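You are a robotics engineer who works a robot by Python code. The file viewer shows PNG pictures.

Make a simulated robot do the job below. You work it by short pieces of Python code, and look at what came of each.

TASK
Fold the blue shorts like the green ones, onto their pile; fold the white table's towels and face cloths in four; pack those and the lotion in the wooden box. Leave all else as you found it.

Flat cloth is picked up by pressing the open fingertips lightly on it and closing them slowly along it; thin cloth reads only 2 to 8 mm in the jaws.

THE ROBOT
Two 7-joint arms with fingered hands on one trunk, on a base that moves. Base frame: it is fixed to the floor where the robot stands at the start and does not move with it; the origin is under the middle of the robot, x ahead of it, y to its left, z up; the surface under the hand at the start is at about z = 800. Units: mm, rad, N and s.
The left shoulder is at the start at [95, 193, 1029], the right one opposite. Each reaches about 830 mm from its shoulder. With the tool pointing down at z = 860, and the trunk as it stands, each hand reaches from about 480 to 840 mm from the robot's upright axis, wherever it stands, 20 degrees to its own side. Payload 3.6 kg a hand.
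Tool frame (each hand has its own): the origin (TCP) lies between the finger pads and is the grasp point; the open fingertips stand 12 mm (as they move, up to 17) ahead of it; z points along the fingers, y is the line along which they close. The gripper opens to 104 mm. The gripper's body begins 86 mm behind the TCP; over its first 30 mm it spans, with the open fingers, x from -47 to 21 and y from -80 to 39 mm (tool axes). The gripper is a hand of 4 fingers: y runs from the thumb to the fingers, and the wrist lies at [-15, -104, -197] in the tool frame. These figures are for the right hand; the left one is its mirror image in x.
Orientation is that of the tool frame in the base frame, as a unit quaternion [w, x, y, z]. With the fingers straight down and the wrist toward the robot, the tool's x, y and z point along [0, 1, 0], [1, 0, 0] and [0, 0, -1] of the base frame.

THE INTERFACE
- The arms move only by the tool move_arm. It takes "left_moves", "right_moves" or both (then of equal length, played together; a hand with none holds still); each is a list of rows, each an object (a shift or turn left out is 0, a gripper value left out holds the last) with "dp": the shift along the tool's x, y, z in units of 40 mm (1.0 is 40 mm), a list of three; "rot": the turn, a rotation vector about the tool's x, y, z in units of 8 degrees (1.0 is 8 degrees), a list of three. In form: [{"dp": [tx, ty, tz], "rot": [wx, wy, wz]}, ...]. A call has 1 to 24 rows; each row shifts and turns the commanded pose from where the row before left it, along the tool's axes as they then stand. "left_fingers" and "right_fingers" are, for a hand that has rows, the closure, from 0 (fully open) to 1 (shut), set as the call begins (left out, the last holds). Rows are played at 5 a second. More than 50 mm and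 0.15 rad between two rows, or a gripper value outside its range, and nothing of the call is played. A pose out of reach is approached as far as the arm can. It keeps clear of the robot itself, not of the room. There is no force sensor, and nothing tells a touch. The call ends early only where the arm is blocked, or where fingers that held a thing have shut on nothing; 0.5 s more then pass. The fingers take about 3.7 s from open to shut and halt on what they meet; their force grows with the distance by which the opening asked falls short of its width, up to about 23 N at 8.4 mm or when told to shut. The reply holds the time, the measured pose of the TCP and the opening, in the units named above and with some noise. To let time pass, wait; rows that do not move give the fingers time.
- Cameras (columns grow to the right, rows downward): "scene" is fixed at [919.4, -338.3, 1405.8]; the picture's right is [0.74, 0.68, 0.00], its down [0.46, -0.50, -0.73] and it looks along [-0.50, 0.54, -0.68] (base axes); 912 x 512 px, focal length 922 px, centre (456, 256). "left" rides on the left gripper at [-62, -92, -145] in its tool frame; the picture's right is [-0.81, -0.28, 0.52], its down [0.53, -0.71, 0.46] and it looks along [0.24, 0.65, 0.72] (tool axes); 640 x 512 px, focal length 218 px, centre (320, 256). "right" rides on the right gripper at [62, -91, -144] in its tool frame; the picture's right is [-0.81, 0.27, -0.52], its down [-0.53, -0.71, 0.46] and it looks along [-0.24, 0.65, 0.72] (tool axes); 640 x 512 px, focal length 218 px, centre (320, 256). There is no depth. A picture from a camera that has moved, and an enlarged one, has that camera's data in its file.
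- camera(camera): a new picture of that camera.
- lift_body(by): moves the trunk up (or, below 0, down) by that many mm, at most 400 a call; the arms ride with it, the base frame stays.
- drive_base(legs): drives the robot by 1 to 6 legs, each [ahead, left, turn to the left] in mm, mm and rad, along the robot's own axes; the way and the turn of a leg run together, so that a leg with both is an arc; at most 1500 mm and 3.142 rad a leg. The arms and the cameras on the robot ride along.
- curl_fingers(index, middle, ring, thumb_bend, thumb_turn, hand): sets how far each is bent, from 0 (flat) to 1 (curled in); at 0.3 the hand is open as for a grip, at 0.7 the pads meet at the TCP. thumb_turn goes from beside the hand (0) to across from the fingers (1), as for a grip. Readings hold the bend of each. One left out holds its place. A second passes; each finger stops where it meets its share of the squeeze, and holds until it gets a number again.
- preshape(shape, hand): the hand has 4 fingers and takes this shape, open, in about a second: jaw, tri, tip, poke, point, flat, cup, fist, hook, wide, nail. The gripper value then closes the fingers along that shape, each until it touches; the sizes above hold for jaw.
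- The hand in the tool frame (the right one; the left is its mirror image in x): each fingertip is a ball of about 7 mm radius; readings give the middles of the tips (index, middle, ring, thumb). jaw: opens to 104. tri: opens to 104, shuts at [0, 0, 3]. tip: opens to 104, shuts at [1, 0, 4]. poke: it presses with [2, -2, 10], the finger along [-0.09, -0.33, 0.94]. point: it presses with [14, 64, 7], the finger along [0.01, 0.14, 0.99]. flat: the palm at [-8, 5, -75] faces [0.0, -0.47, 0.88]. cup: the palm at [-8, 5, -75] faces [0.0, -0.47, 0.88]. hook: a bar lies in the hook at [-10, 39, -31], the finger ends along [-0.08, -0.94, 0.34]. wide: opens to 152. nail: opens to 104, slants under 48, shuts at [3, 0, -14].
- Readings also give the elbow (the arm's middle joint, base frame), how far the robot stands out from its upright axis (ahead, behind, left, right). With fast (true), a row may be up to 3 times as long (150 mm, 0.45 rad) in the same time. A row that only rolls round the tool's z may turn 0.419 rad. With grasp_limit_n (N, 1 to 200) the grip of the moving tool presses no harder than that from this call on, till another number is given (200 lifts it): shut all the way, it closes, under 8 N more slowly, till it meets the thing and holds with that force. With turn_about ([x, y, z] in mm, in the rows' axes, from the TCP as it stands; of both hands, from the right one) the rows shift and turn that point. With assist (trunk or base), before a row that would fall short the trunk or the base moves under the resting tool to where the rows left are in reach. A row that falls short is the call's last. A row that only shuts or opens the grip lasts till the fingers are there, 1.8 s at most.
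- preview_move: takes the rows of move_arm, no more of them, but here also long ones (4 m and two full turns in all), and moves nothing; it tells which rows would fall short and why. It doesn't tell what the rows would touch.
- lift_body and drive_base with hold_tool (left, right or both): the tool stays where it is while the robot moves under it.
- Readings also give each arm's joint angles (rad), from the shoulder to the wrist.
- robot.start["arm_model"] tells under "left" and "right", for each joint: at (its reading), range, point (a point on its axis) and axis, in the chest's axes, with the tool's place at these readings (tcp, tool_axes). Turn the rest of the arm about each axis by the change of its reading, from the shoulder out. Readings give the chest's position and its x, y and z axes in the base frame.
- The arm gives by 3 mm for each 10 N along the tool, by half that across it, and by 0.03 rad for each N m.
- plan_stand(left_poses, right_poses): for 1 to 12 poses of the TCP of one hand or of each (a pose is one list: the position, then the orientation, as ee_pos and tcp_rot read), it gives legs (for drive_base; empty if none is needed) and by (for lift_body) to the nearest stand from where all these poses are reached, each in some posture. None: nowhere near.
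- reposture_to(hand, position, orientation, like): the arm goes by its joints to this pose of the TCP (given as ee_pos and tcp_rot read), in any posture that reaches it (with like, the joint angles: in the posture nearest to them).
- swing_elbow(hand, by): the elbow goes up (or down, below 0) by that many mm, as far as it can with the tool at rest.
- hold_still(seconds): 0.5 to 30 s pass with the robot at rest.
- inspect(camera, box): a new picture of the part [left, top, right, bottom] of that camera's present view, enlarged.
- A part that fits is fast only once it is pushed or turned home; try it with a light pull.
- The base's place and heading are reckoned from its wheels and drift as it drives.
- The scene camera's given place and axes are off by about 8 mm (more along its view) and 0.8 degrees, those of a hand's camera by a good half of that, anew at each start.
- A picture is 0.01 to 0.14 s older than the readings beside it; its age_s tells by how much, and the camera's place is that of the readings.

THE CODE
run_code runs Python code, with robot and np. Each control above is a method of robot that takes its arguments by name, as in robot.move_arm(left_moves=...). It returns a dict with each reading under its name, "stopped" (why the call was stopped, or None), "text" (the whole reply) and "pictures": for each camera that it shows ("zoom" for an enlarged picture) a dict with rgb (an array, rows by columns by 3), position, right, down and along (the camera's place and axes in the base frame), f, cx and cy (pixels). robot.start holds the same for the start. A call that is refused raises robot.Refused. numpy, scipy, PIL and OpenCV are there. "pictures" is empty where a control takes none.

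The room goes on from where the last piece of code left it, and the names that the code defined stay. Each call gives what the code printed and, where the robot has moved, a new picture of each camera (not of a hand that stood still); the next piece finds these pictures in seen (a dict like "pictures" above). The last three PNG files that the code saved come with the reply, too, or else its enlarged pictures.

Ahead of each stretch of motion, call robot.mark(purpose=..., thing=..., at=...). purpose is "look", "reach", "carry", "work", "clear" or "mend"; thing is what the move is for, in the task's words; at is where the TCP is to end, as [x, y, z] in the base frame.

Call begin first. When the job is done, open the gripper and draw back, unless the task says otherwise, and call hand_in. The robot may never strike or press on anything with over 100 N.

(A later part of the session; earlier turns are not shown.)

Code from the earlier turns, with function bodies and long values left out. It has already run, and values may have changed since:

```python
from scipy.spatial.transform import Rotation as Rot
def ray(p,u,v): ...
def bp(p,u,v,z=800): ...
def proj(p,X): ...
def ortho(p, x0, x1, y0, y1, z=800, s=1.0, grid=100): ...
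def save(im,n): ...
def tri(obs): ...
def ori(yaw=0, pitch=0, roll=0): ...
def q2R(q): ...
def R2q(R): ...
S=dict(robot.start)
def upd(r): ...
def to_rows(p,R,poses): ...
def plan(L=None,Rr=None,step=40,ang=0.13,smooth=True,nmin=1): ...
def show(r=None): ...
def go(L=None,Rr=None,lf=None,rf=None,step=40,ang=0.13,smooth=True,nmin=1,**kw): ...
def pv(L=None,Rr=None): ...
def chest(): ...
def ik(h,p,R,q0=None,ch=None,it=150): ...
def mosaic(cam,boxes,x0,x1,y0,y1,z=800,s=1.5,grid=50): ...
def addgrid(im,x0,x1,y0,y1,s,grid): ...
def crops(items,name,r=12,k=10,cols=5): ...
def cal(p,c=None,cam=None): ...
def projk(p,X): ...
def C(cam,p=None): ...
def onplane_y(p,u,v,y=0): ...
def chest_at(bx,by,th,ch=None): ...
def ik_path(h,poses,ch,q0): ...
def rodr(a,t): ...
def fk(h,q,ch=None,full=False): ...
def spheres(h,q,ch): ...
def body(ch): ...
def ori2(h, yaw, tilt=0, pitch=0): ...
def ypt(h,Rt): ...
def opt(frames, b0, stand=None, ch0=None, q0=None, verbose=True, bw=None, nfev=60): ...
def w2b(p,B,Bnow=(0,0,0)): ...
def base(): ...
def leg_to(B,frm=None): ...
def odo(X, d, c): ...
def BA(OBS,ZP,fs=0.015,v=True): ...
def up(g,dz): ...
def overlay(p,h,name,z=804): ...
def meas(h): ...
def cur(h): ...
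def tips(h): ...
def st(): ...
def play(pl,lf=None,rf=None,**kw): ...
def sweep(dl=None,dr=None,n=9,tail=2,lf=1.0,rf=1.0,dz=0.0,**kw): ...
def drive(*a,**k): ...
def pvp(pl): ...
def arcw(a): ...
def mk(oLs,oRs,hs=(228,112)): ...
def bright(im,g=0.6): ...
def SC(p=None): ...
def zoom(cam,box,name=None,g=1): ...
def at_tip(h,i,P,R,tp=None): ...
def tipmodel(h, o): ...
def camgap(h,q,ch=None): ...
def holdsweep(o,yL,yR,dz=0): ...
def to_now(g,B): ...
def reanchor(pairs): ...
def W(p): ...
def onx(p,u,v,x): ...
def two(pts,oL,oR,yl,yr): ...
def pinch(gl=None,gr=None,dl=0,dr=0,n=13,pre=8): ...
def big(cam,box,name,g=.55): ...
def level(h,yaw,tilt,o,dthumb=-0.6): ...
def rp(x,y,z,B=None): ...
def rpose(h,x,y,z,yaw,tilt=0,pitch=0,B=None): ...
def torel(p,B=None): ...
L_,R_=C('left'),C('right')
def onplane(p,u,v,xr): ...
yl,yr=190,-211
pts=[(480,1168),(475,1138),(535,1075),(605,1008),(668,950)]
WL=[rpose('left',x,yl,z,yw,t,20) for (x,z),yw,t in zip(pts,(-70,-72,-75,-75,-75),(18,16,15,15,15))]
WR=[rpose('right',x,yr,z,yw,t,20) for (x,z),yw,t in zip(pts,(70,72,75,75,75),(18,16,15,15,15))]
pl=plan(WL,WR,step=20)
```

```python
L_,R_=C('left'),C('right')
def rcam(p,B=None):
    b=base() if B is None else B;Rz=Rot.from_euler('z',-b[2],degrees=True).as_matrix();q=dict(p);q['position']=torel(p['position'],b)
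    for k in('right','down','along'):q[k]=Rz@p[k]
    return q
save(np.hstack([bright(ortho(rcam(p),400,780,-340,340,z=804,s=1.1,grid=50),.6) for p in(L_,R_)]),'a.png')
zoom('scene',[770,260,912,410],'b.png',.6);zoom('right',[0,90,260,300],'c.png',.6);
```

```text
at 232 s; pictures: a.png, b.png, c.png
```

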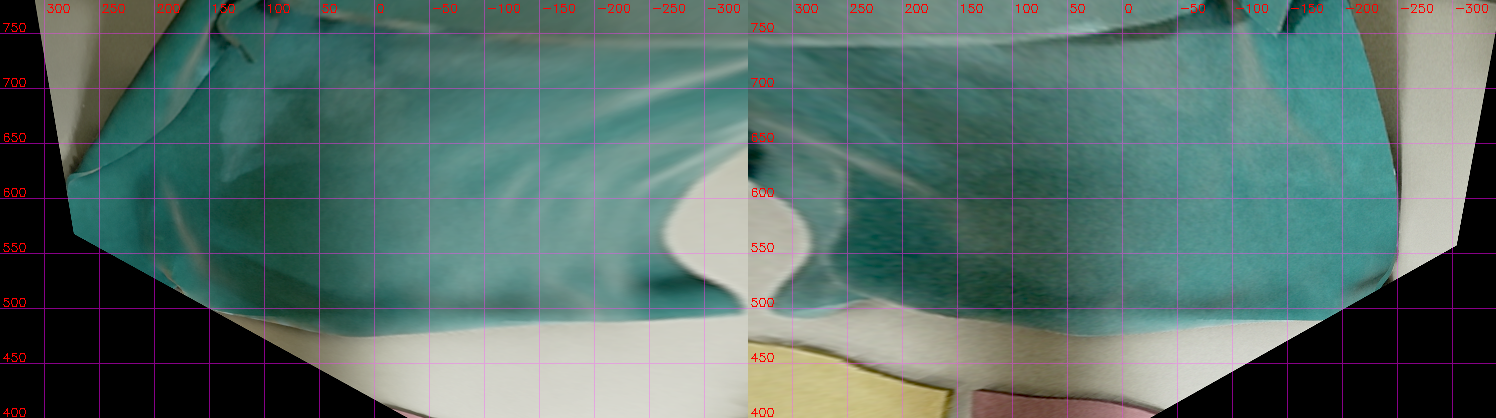

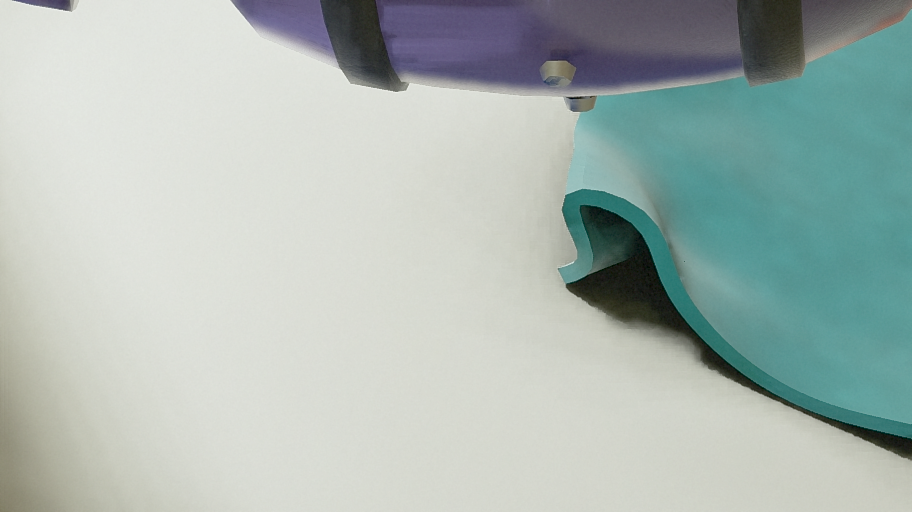

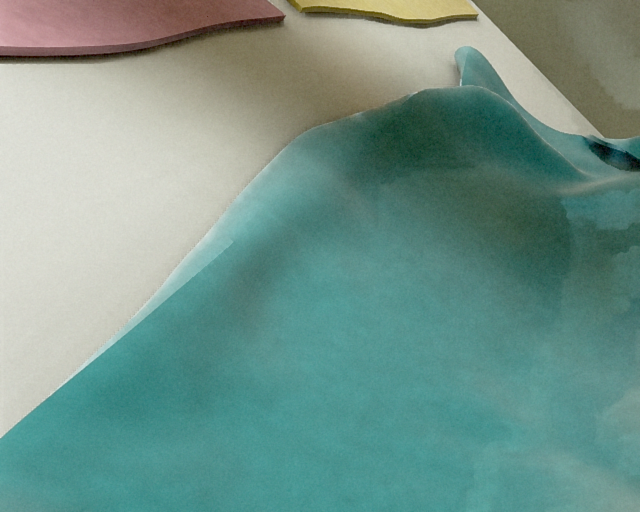

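```python
print(base())
show()
pl_=robot.camera(camera='left')['pictures']; pr_=robot.camera(camera='right')['pictures']; ps_=robot.camera(camera='scene')['pictures']
print(pl_.keys(), pr_.keys(), ps_.keys())
from PIL import Image
Image.fromarray(pl_['left']['rgb']).save('l.png'); Image.fromarray(pr_['right']['rgb']).save('r.png'); Image.fromarray(ps_['scene']['rgb']).save('s.png')
```

```text
[255.3        434.8         10.37053609]
left [877.8, 741.4, 949.5] [0.141, 0.947, 0.237, 0.165] open 0.0 j [1.986, 0.787, -0.927, 1.237, 1.913, -1.171, -1.025] elb [503.0, 887.0, 994.0]
right [949.3, 348.3, 948.4] [0.134, 0.061, 0.975, 0.168] open 0.0 j [2.089, 0.859, -1.119, 1.185, 2.089, -1.14, -1.129] elb [640.0, 90.0, 1015.0]
t 231.6 base [255.3, 434.8, 0.181] chest [328.9, 450.8, 1040.2] stopped None
dict_keys(['left']) dict_keys(['right']) dict_keys(['scene'])
at 232 s; pictures: l.png, r.png, s.png
```

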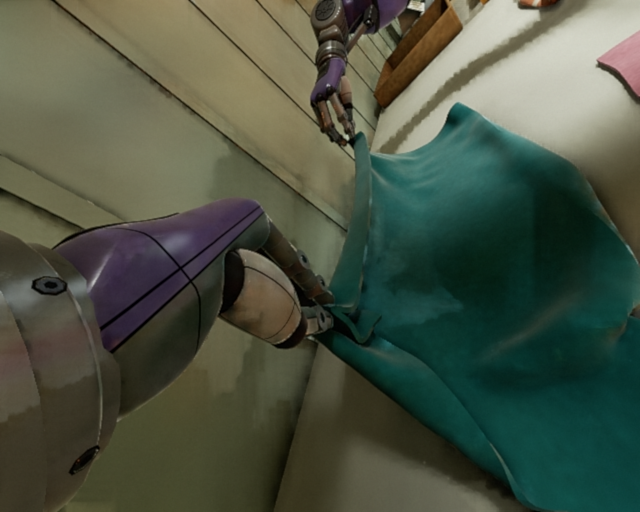

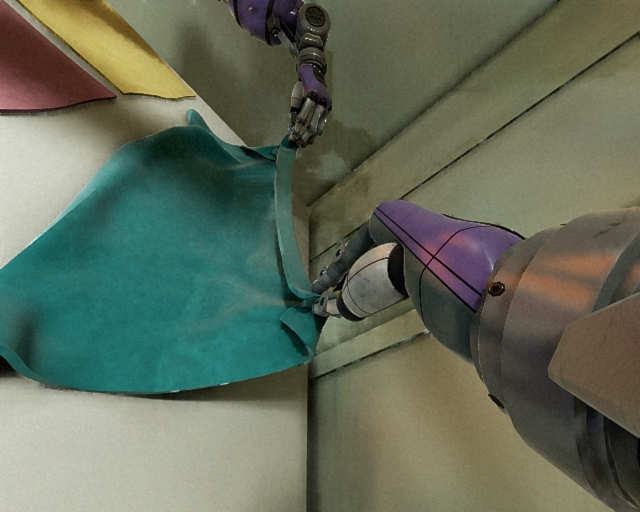

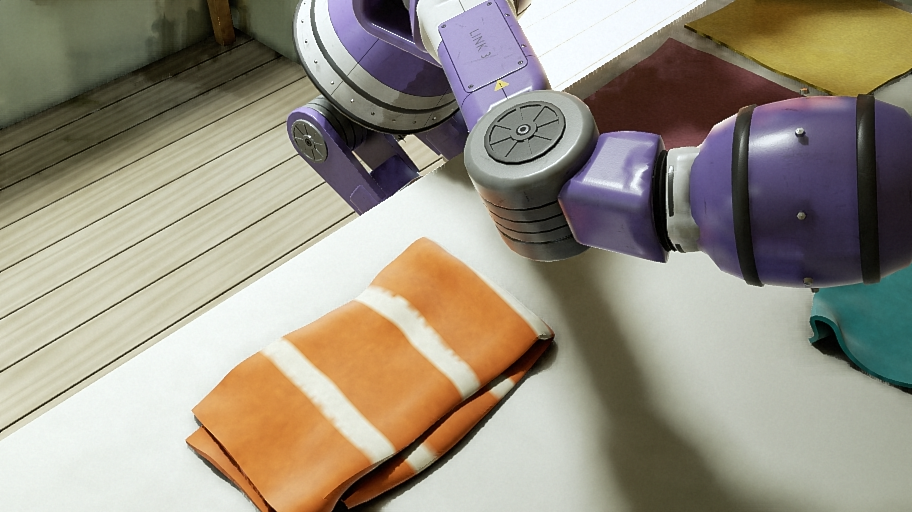

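```python
import dis
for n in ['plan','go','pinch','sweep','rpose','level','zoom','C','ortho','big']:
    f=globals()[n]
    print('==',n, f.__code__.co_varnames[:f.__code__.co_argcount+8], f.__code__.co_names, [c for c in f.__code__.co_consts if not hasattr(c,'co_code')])
print(rpose('left',668,190,950,-75,15,20))
print(cur('left'))
z=zoom('scene',[780,270,912,400],'z1.png')
```

```text
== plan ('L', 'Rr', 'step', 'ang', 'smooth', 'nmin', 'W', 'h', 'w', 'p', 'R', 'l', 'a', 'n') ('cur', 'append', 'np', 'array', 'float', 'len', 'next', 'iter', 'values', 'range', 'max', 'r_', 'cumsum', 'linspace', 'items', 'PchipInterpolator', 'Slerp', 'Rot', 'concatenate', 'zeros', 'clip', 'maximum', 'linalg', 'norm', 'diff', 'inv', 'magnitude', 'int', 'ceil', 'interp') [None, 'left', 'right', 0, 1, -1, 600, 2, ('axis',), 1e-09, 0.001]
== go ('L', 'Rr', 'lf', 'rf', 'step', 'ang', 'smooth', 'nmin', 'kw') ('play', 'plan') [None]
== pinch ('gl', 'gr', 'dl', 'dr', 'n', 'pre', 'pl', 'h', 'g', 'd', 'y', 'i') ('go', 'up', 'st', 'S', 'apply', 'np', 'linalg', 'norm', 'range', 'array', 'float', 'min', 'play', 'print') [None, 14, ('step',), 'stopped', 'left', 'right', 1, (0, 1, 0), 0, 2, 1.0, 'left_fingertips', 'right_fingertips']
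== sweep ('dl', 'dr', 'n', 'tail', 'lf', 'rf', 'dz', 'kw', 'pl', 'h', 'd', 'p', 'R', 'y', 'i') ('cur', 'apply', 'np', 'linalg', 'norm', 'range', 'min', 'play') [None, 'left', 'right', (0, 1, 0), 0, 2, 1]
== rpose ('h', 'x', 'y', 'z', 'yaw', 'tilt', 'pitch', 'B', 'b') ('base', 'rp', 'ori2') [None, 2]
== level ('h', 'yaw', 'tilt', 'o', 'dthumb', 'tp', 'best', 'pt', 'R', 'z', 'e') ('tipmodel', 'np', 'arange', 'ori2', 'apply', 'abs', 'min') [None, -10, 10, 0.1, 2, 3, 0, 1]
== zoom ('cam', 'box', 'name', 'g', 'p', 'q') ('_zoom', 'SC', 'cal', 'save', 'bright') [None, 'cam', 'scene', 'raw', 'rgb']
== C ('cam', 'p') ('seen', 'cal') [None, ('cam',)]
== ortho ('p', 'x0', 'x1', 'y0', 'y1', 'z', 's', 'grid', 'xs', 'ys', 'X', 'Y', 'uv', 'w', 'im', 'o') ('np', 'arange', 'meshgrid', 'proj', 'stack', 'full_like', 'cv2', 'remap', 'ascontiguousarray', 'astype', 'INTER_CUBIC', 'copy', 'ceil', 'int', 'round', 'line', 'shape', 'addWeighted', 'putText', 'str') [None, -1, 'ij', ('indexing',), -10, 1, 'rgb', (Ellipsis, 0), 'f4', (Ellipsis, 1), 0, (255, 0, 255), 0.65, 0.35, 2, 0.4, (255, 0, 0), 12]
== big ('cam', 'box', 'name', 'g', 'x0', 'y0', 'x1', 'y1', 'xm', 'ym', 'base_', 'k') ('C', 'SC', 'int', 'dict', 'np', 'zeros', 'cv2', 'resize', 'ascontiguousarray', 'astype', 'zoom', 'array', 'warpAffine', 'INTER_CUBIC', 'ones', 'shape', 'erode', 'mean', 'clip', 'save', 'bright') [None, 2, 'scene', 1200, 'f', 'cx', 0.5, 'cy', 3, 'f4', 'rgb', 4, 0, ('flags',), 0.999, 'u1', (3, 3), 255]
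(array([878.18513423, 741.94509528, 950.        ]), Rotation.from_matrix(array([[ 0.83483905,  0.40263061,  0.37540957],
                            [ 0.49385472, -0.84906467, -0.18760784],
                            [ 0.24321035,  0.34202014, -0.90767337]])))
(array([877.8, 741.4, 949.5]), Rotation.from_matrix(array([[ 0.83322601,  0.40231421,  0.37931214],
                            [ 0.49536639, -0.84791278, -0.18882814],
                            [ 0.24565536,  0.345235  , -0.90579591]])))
at 232 s; pictures: z1.png
```

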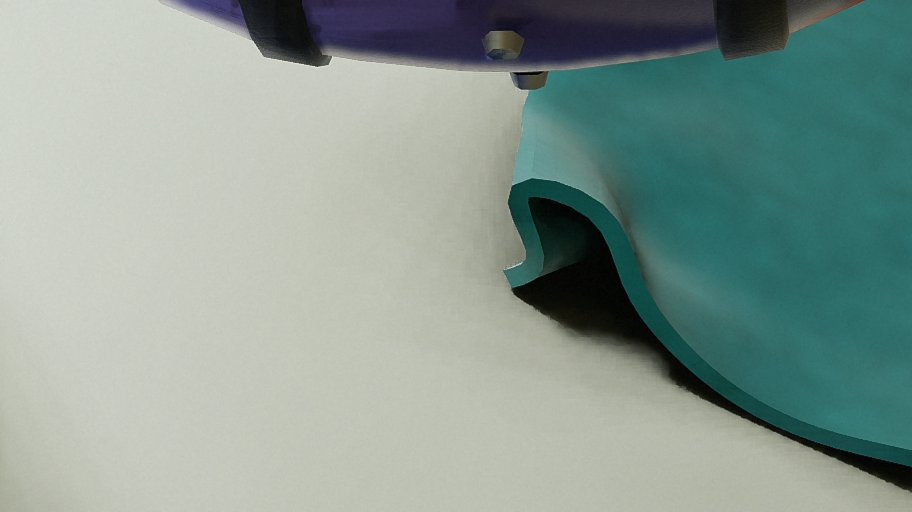

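```python
gl=rpose('left',718,192,945,-75,15,20); gr=rpose('right',718,-213,945,75,15,20)
pl=plan([gl],[gr],step=14)
print(pvp(pl))
robot.mark(purpose='work',thing='teal towel',at=list(map(float,gr[0])))
play(pl); show()
```

```text
4 rows; every row is in reach
True
left [926.3, 751.9, 945.5] [0.14, 0.948, 0.236, 0.162] open 0.0 j [2.08, 0.592, -0.93, 0.84, 1.901, -1.262, -1.216] elb [549.0, 845.0, 1011.0]
right [998.6, 354.8, 945.5] [0.135, 0.061, 0.975, 0.168] open 0.0 j [2.168, 0.653, -1.15, 0.778, 2.115, -1.236, -1.314] elb [671.0, 147.0, 1029.0]
t 233.8 base [255.2, 434.8, 0.181] chest [328.9, 450.7, 1039.8] stopped None
at 234 s; pictures: scene, right, left
```

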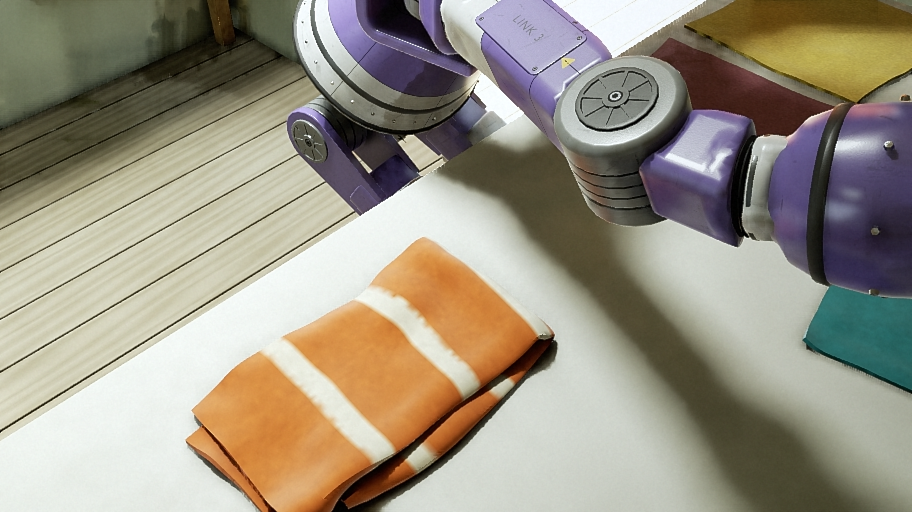

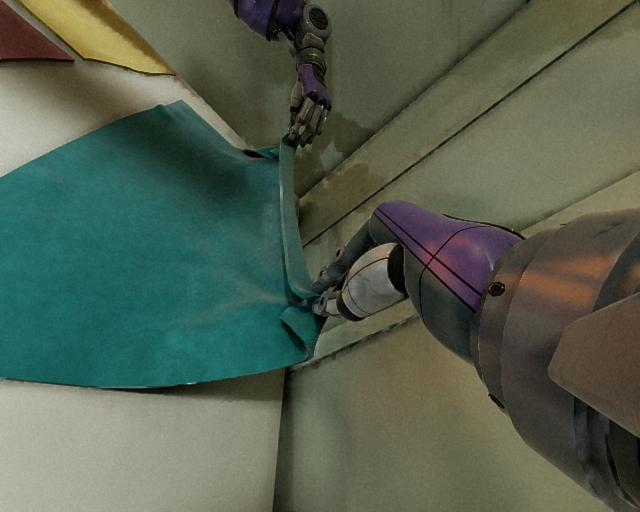

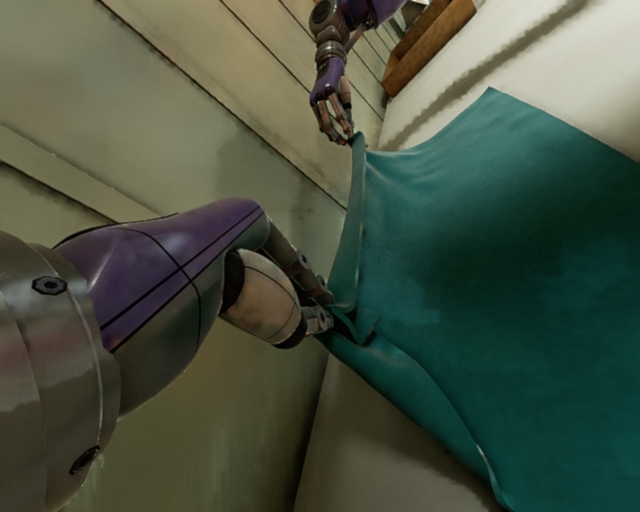

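```python
cl=C('left'); cr=C('right')
for nm,c,pts in [('L',cl,[(490,87),(560,122),(639,162),(508,509),(480,447)]),('R',cr,[(183,100),(160,105),(80,138),(0,177),(0,379),(150,388)])]:
    for u,v in pts: print(nm,(u,v),np.round(torel(bp(c,u,v,804)),0))
print(np.round(torel(tips('left')[0])), [np.round(torel(t)) for t in tips('left')],[np.round(torel(t)) for t in tips('right')])
a=ortho(rcam(cl),400,800,-350,350,804,1.0,50); b=ortho(rcam(cr),400,800,-350,350,804,1.0,50)
save(bright(np.vstack([a,b]),0.6),'o.png')
big('left',(280,80,640,512),'bl.png'); big('right',(0,60,360,420),'br.png')
```

```text
L (490, 87) [ 498. -265.  804.]
L (560, 122) [499. -46. 804.]
L (639, 162) [500.  65. 804.]
L (508, 509) [676. 284. 804.]
L (480, 447) [683. 255. 804.]
R (183, 100) [525. 305. 804.]
R (160, 105) [512. 203. 804.]
R (80, 138) [500. -12. 804.]
R (0, 177) [ 498. -112.  804.]
R (0, 379) [ 576. -251.  804.]
R (150, 388) [ 653. -250.  804.]
[713. 187. 941.] [array([713., 187., 941.]), array([728., 191., 944.]), array([742., 200., 952.]), array([717., 203., 939.])] [array([ 715., -204.,  941.]), array([ 732., -210.,  946.]), array([ 741., -221.,  952.]), array([ 717., -221.,  938.])]
at 234 s; pictures: o.png, bl.png, br.png
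```

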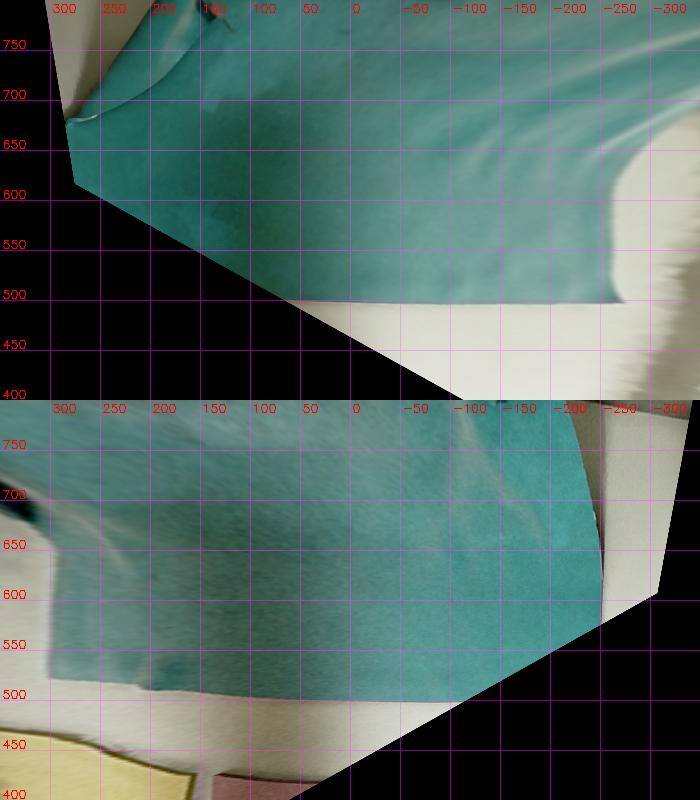

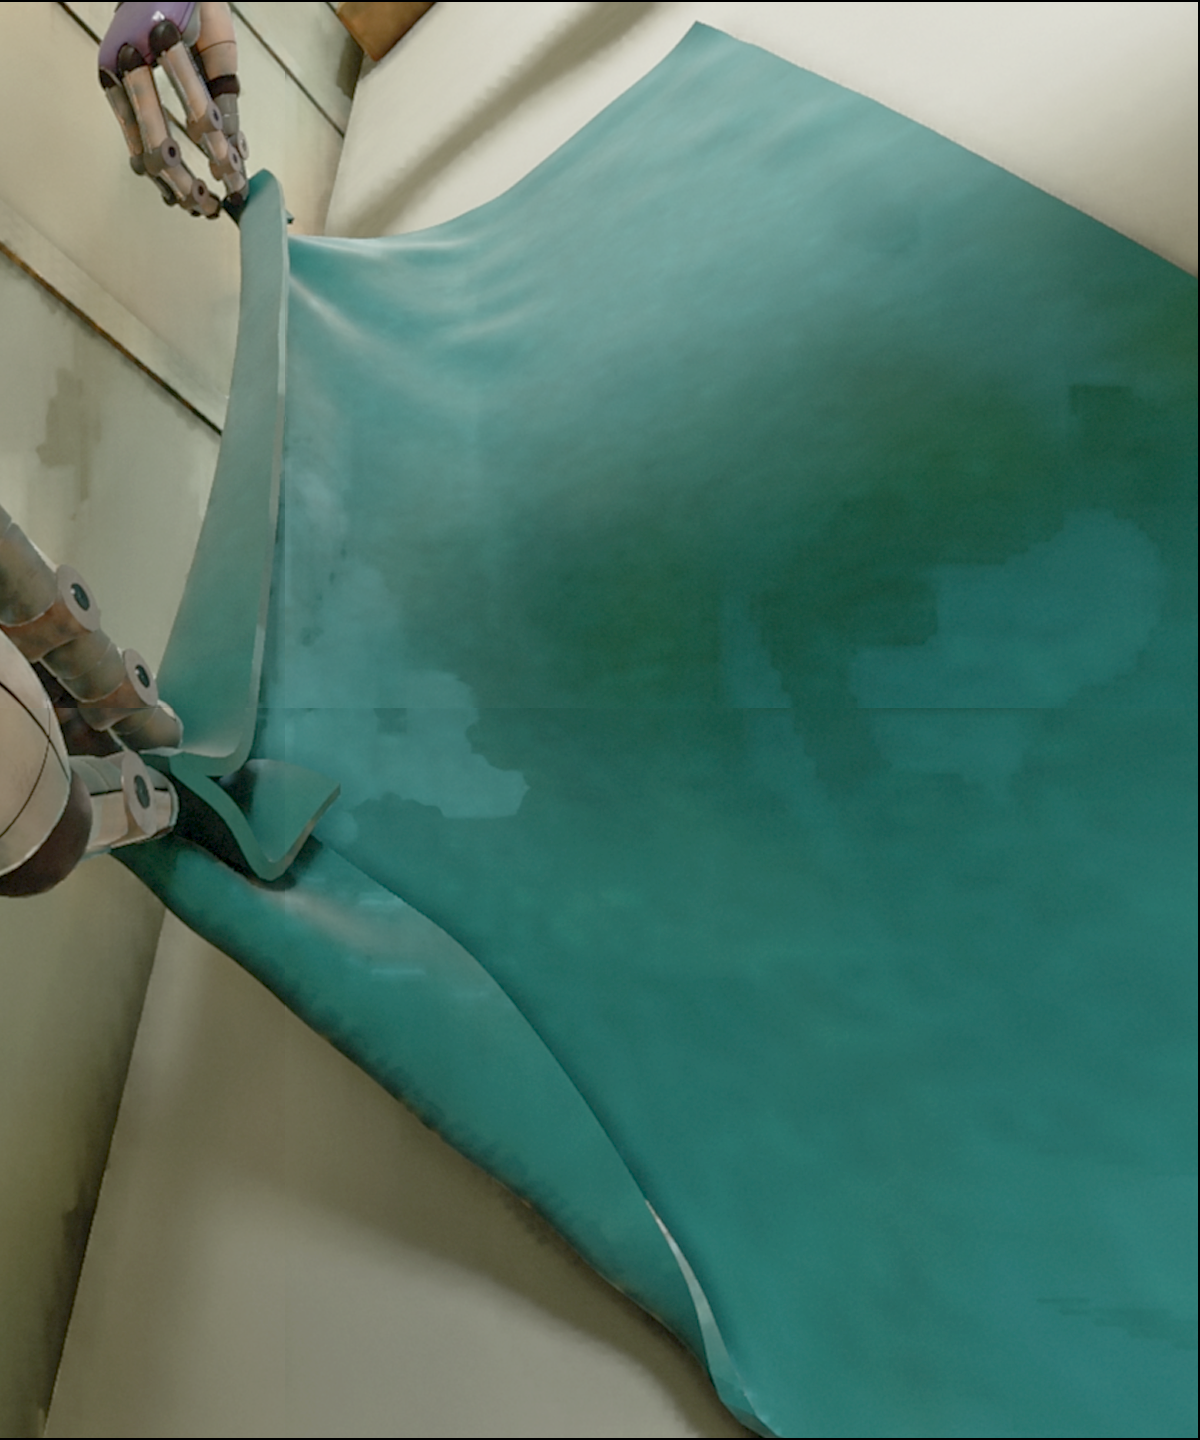

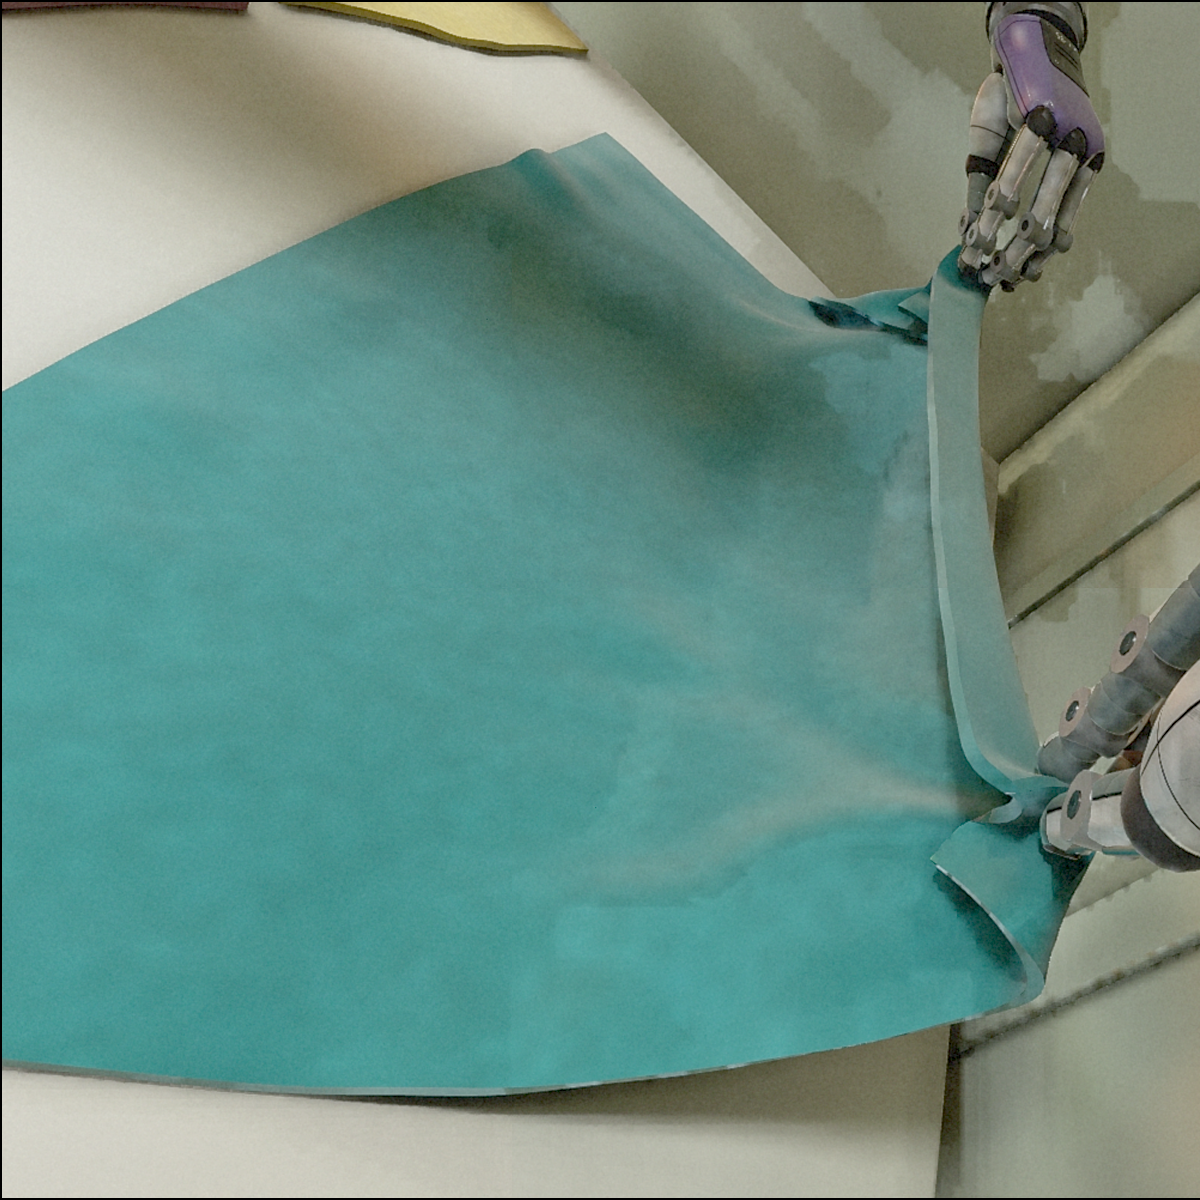

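```python
a=zoom('right',[235,110,345,198]); b=zoom('left',[310,95,420,183])
c=zoom('left',[290,270,420,374]); d=zoom('right',[240,270,370,374])
save(bright(np.vstack([np.hstack([a['rgb'],b['rgb']]),np.hstack([c['rgb'],d['rgb']])]),0.6),'z.png')
print(a['rgb'].shape)
```

```text
(512, 640, 3)
at 234 s; pictures: z.png
```

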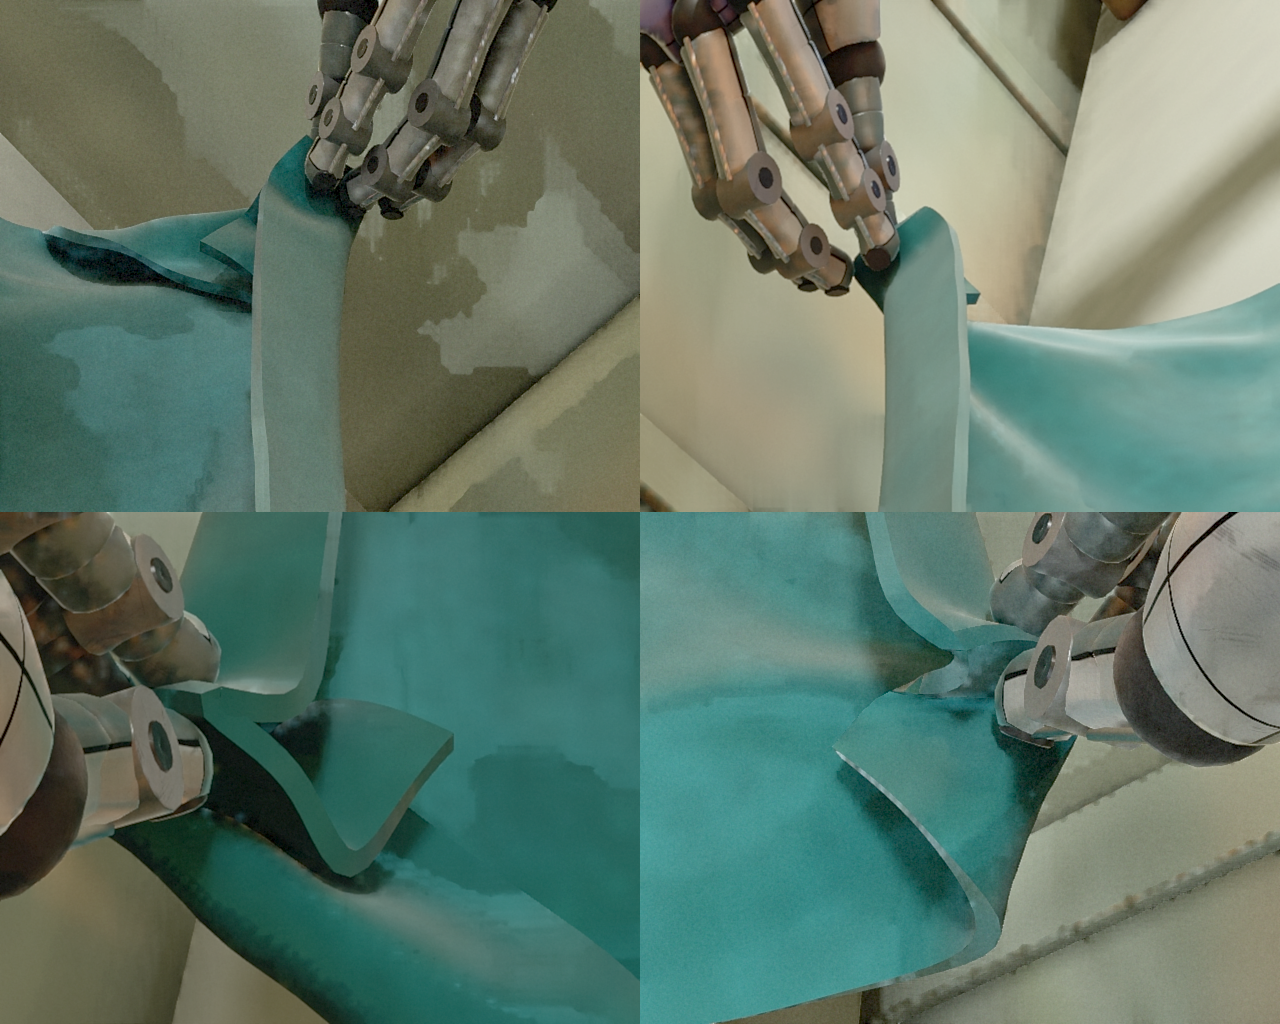

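```python
print('Lcorner',tri([(c,453,228),(a,201,243)]))
print('Rcorner',tri([(d,195,236),(b,338,298)]))
def trel(obs):
    r=tri(obs)
    X=r[0] if isinstance(r,tuple) else r
    return np.round(torel(np.array(X)[:3]))
print(trel([(c,453,228),(a,201,243)]), trel([(d,195,236),(b,338,298)]))
print('L pinch edge top',trel([(c,160,175),(a,305,135)]))
print('R pinch edge top',trel([(d,390,125),(b,285,208)]))
```

```text
Lcorner (array([908.67383059, 739.95934196, 892.1428339 ]), [array([4.6, 0.1]), array([2.2, 0.2])])
Rcorner (array([988.0527572 , 348.52268664, 901.6316509 ]), [array([ 4.7, -0.5]), array([ 2.3, -0.1])])
[698. 183. 892.] [ 705. -217.  902.]
L pinch edge top [704. 198. 947.]
R pinch edge top [ 702. -218.  942.]
at 234 s; pictures: none, as the robot has not moved
```

```python
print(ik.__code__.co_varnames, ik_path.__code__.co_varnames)
r=ik('left',*rpose('left',520,225,826,-75,15,0)); print(r)
r=ik_path('left',[rpose('left',600,225,886,-75,15,0),rpose('left',520,225,826,-75,15,0)],None,None); print(r)
print(fk('left',S['left_joints'] if 'left_joints' in S else None,None,True) if 'left_joints' in S else list(S.keys()))
print([ (j['range']) for j in robot.start['arm_model']['left']['joints']] if 'joints' in robot.start['arm_model']['left'] else robot.start['arm_model']['left'])
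```

```text
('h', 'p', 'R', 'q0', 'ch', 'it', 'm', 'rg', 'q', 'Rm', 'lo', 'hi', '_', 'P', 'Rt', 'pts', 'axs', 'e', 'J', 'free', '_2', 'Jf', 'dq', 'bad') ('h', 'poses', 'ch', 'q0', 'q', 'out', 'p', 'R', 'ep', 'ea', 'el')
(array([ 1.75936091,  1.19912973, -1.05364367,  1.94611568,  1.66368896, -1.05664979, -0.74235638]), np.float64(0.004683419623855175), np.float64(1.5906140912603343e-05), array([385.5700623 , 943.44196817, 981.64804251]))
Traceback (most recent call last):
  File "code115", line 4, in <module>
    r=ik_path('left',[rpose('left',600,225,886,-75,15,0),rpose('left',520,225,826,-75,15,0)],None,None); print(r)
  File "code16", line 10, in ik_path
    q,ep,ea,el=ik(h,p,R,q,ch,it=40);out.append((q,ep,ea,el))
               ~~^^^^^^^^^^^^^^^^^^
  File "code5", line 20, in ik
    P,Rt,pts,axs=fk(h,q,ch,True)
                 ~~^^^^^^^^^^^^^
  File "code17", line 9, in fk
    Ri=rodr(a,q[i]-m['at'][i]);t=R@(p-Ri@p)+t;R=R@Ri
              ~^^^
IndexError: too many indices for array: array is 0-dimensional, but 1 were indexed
at 234 s; pictures: none, as the robot has not moved
```

```python
print(list(S.keys()))
am=robot.start['arm_model']['left']; print({k:(v if k=='range' else None) for k,v in am.items()})
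def Q(h):
    for k in (h+'_joints',h+'_joint_angles',h+'_joint_pos'):
        if k in S: return np.array(S[k],float)
print(Q('left'),Q('right'))
```

```text
['stopped', 'text', 't', 'left_ee_pos', 'left_tcp_rot', 'left_opening', 'left_shape', 'left_bend', 'left_fingertips', 'left_joint angles', 'left_elbow', 'right_ee_pos', 'right_tcp_rot', 'right_opening', 'right_shape', 'right_bend', 'right_fingertips', 'right_joint angles', 'right_elbow', 'trunk travel left (down, up)', 'robot x, y, heading', 'stands out', 'chest position', 'chest axes', 'pictures', 'arm_model', "left joints allow a turn about the tool's z of", "right joints allow a turn about the tool's z of", 'stopped in row 13 (right hand)', 'stopped in row 8 (right hand)']
{'at': None, 'range': [[-1.15192, 2.96706], [-0.40143, 2.56563], [-2.56563, 2.56563], [0.03491, 2.51327], [-2.86234, 2.86234], [-2.00713, 2.00713], [-3.00197, 3.00197]], 'point': None, 'axis': None, 'slides': None, 'tcp': None, 'tool_axes': None}
None None
at 234 s; pictures: none, as the robot has not moved
```

```python
def Q(h): return np.array(S[h+'_joint angles'],float)
def chk(h,poses,q0=None,pr=True):
    out=ik_path(h,poses,None,Q(h) if q0 is None else q0)
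    if pr:
        for (q,ep,ea,el),g in zip(out,poses): print(h[0],np.round(torel(g[0])),np.round(q,2),round(ep,1),round(ea,3),np.round(el),round(camgap(h,q)))
    return out
for yaw in (75,90):
  for pitch in (0,-15,-30):
    for tilt in (15,):
        print('yaw',yaw,'pitch',pitch,'tilt',tilt)
        for h,sg,y in (('left',-1,225),('right',1,-208)):
            ps=[rpose(h,718+(520-718)*t,y,945+(826-945)*t,sg*(75+(yaw-75)*t),15+(tilt-15)*t,20+(pitch-20)*t) for t in np.linspace(0,1,8)]
            o=chk(h,ps,pr=False); q,ep,ea,el=o[-1]
            print('   ',h[0],np.round(q,2),round(ep,1),round(ea,3),np.round(el),round(camgap(h,q)))
```

```text
yaw 75 pitch 0 tilt 15
Traceback (most recent call last):
  File "code117", line 15, in <module>
    print('   ',h[0],np.round(q,2),round(ep,1),round(ea,3),np.round(el),round(camgap(h,q)))
                                                                        ~~~~~^^^^^^^^^^^^^
TypeError: type tuple doesn't define __round__ method
at 234 s; pictures: none, as the robot has not moved
```

```python
def chk(h,poses,q0=None,pr=True):
    out=ik_path(h,poses,None,Q(h) if q0 is None else q0)
    if pr:
        for (q,ep,ea,el),g in zip(out,poses): print(h[0],np.round(torel(g[0])),np.round(q,2),round(ep,1),round(ea,3),np.round(el),np.round(camgap(h,q)[0]))
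    return out
for yaw in (75,90):
  for pitch in (0,-15,-30):
    for tilt in (15,):
        print('yaw',yaw,'pitch',pitch,'tilt',tilt)
        for h,sg,y in (('left',-1,225),('right',1,-208)):
            ps=[rpose(h,718+(520-718)*t,y,945+(826-945)*t,sg*(75+(yaw-75)*t),15+(tilt-15)*t,20+(pitch-20)*t) for t in np.linspace(0,1,8)]
            o=chk(h,ps,pr=False); q,ep,ea,el=o[-1]
            print('   ',h[0],np.round(q,2),round(ep,1),round(ea,3),np.round(el),camgap(h,q))
```

```text
yaw 75 pitch 0 tilt 15
    l [ 1.75  1.2  -1.05  1.95  1.66 -1.06 -0.74] 0.0 0.0 [386. 943. 981.] (np.float64(86.0), np.float64(39.0))
    r [ 2.02  1.22 -1.37  1.97  1.7  -0.95 -0.71] 0.0 0.0 [ 563.   11. 1008.] (np.float64(90.0), np.float64(30.0))
yaw 75 pitch -15 tilt 15
    l [ 1.93  1.07 -1.18  1.94  1.49 -1.3  -0.59] 0.0 0.0 [429. 930. 991.] (np.float64(81.0), np.float64(49.0))
    r [ 2.17  1.08 -1.48  1.96  1.54 -1.18 -0.54] 0.0 0.0 [ 598.   40. 1024.] (np.float64(86.0), np.float64(39.0))
yaw 75 pitch -30 tilt 15
    l [ 2.06  0.92 -1.32  1.9   1.38 -1.53 -0.5 ] 0.0 0.0 [ 474.  909. 1003.] (np.float64(75.0), np.float64(57.0))
    r [ 2.28  0.91 -1.6   1.91  1.46 -1.39 -0.44] 0.0 0.0 [ 632.   78. 1042.] (np.float64(82.0), np.float64(47.0))
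yaw 90 pitch 0 tilt 15
    l [ 1.74  1.14 -0.99  1.82  1.83 -1.2  -1.09] 0.0 0.0 [401. 937. 972.] (np.float64(75.0), np.float64(58.0))
    r [ 1.97  1.17 -1.3   1.84  1.9  -1.08 -1.09] 0.0 0.0 [ 574.   20. 1001.] (np.float64(81.0), np.float64(49.0))
yaw 90 pitch -15 tilt 15
    l [ 1.9   1.06 -1.14  1.88  1.61 -1.34 -0.91] 0.0 0.0 [431. 929. 986.] (np.float64(70.0), np.float64(63.0))
    r [ 2.13  1.07 -1.43  1.9   1.67 -1.22 -0.88] 0.0 0.0 [ 599.   41. 1018.] (np.float64(77.0), np.float64(55.0))
yaw 90 pitch -30 tilt 15
    l [ 2.02  0.94 -1.28  1.91  1.43 -1.51 -0.77] 0.0 0.0 [467. 913. 999.] (np.float64(65.0), np.float64(69.0))
    r [ 2.24  0.94 -1.55  1.92  1.51 -1.38 -0.72] 0.0 0.0 [ 627.   71. 1035.] (np.float64(73.0), np.float64(60.0))
at 234 s; pictures: none, as the robot has not moved
```

```python
way=[(660,934,196,-207,10),(600,903,202,-199,-8),(555,882,206,-193,-22),(530,872,208,-190,-30)]
L=[rpose('left',x+3,yl,z,-78,15,p) for x,z,yl,yr,p in way]; R_=[rpose('right',x-3,yr,z,78,15,p) for x,z,yl,yr,p in way]
pl=plan(L,R_,step=16,ang=0.08)
ok=pvp(pl)
robot.mark(purpose='work',thing='teal towel',at=list(map(float,R_[-1][0])))
if ok: play(pl); show()
```

```text
13 rows; every row is in reach
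left [742.4, 735.4, 871.8] [-0.276, 0.946, 0.153, 0.075] open 0.0 j [2.159, 0.845, -1.306, 1.829, 1.456, -1.595, -0.545] elb [495.0, 896.0, 1026.0]
right [808.4, 343.7, 873.2] [0.122, -0.018, 0.959, -0.256] open 0.0 j [2.327, 0.846, -1.52, 1.855, 1.538, -1.48, -0.485] elb [642.0, 95.0, 1057.9]
t 237.5 base [255.2, 434.8, 0.181] chest [328.7, 450.7, 1040.8] stopped None
at 238 s; pictures: scene, right, left
```

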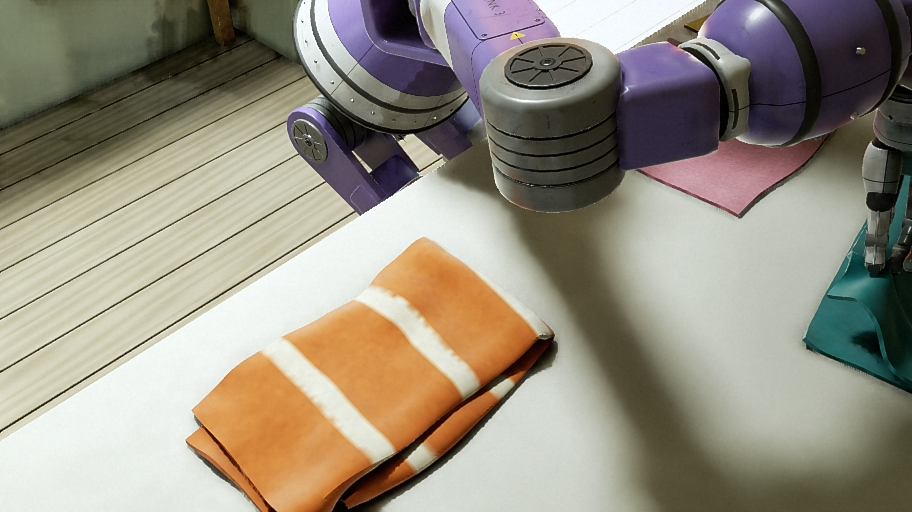

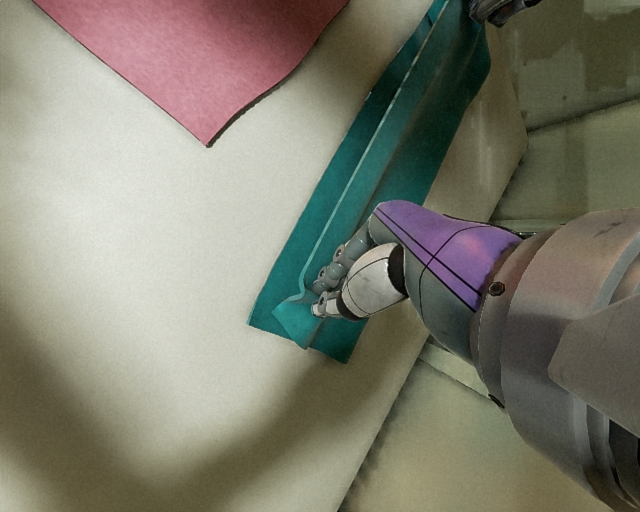

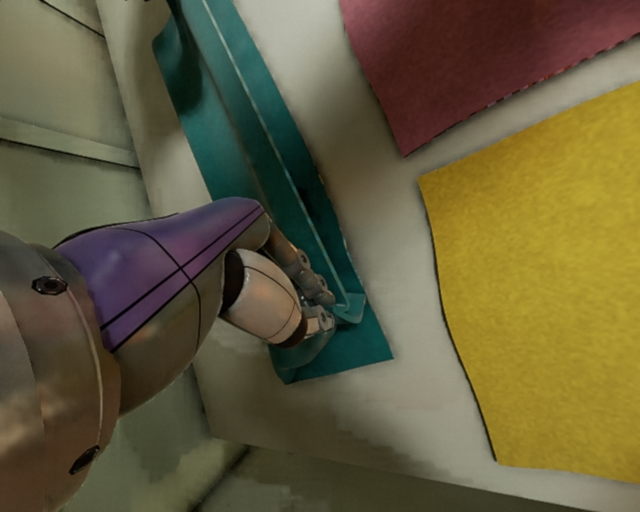

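```python
a=zoom('right',[230,260,380,380]); b=zoom('left',[260,270,410,390]); s_=zoom('scene',[760,200,912,400])
save(bright(np.hstack([a['rgb'],b['rgb']]),0.6),'z.png'); save(bright(s_['rgb'],0.7),'zs.png')
cl=C('left'); cr=C('right')
for nm,c,pts in [('L',cl,[(393,358),(285,383),(322,180),(350,265)]),('R',cr,[(248,322),(346,363),(330,165),(370,90),(425,200)])]:
    for u,v in pts: print(nm,(u,v),np.round(torel(bp(c,u,v,806)),0))
print([np.round(torel(t)) for t in tips('left')],[np.round(torel(t)) for t in tips('right')])
```

```text
L (393, 358) [527. 289. 806.]
L (285, 383) [680. 284. 806.]
L (322, 180) [504.  94. 806.]
L (350, 265) [521. 188. 806.]
R (248, 322) [ 500. -248.  806.]
R (346, 363) [ 649. -258.  806.]
R (330, 165) [500. -52. 806.]
R (370, 90) [501.  63. 806.]
R (425, 200) [665.  11. 806.]
[array([528., 208., 868.]), array([544., 210., 870.]), array([560., 210., 878.]), array([533., 221., 876.])] [array([ 524., -187.,  865.]), array([ 542., -189.,  869.]), array([ 554., -191.,  879.]), array([ 528., -201.,  875.])]
at 238 s; pictures: z.png, zs.png
```

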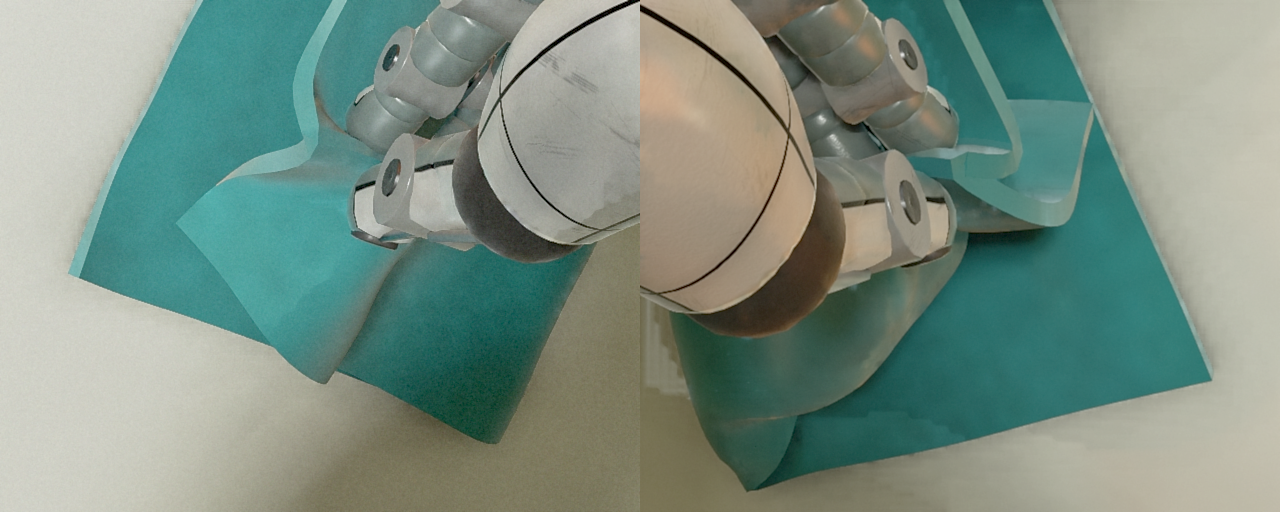

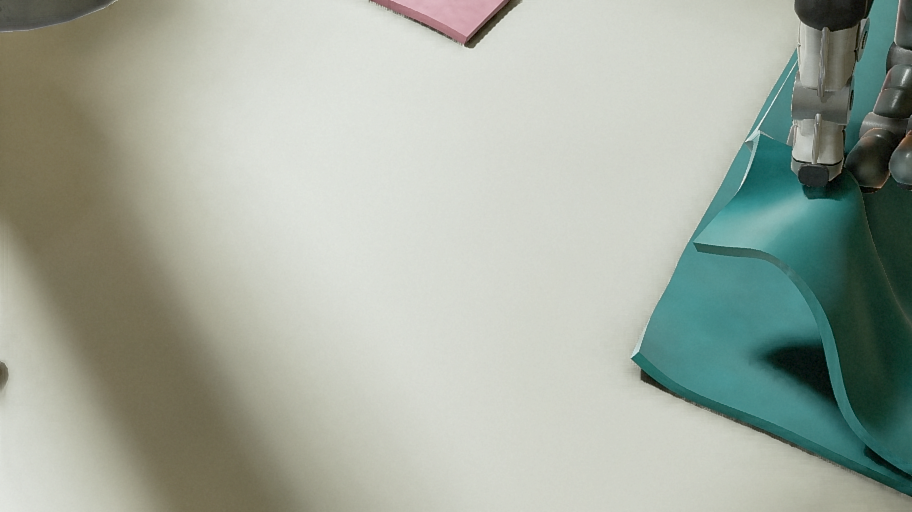

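```python
a=zoom('right',[400,0,510,88]); b=zoom('left',[275,275,410,383])
save(bright(np.hstack([a['rgb'],b['rgb']]),0.5),'z.png')
```

```text
at 238 s; pictures: z.png
```

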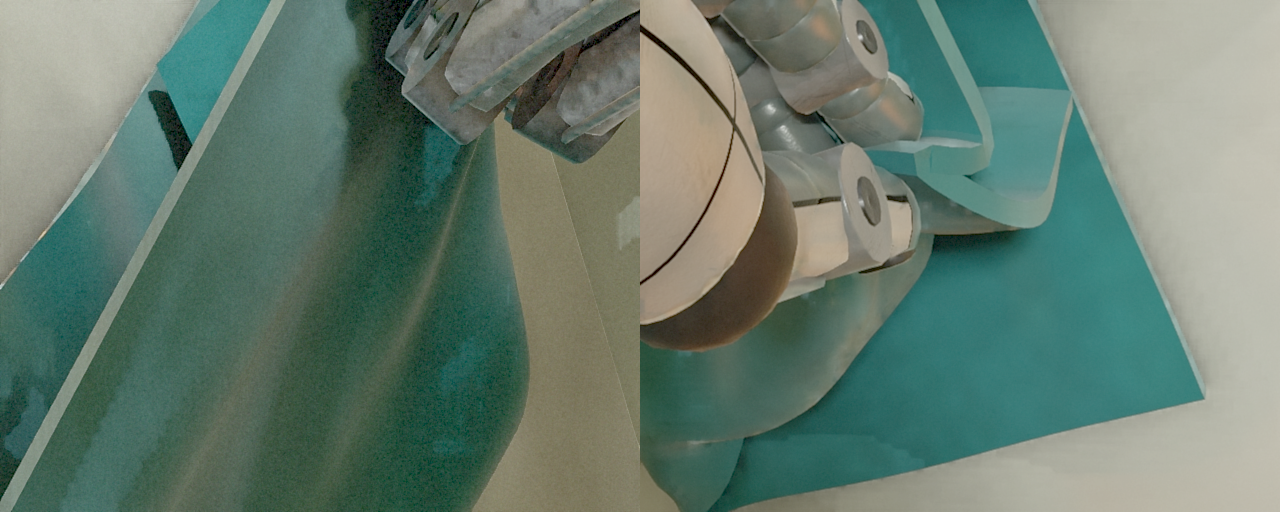

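```python
print(tri([(b,432,92),(a,158,64)]), trel([(b,432,92),(a,158,64)]))
for z in (815,825,835,845,855): print(z,np.round(torel(bp(b,432,92,z))),np.round(torel(bp(b,405,225,z))),np.round(torel(bp(b,292,240,z))),np.round(torel(bp(b,105,437,z))))
```

```text
(array([726.29662089, 746.08184594, 809.89052549]), [array([-1.2,  0.5]), array([-1.2, -0.8])]) [519. 221. 810.]
815 [517. 221. 815.] [537. 244. 815.] [564. 238. 815.] [640. 266. 815.]
825 [513. 220. 825.] [532. 242. 825.] [557. 236. 825.] [630. 263. 825.]
835 [509. 219. 835.] [527. 240. 835.] [551. 234. 835.] [620. 260. 835.]
845 [505. 218. 845.] [522. 237. 845.] [545. 233. 845.] [610. 256. 845.]
855 [501. 217. 855.] [517. 235. 855.] [539. 231. 855.] [600. 253. 855.]
at 238 s; pictures: none, as the robot has not moved
```

```python
gl=rpose('left',541,214,894,-80,15,-45); gr=rpose('right',522,-184,866,78,15,-30)
chk('left',[gl])
pl=plan([gl],[gr],step=10,ang=0.07)
ok=pvp(pl)
robot.mark(purpose='work',thing='teal towel',at=list(map(float,gl[0])))
if ok: play(pl); show()
a=zoom('right',[400,0,510,88]); b=zoom('left',[275,265,435,393])
save(bright(np.hstack([a['rgb'],b['rgb']]),0.5),'z.png')
```

```text
l [541. 214. 894.] [ 2.25  0.69 -1.39  1.73  1.4  -1.8  -0.58] 0.1 0.0 [ 530.  865. 1047.] 58.0
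4 rows; every row is in reach
left [749.5, 741.5, 894.3] [-0.395, 0.91, 0.112, 0.05] open 0.0 j [2.272, 0.689, -1.414, 1.719, 1.408, -1.798, -0.581] elb [531.0, 864.0, 1049.0]
right [801.3, 348.9, 865.9] [0.122, -0.019, 0.958, -0.26] open 0.0 j [2.32, 0.84, -1.525, 1.885, 1.522, -1.478, -0.45] elb [643.0, 97.0, 1055.0]
t 238.9 base [255.3, 434.8, 0.181] chest [329.0, 450.9, 1040.0] stopped None
at 239 s; pictures: scene, right, left, z.png
```

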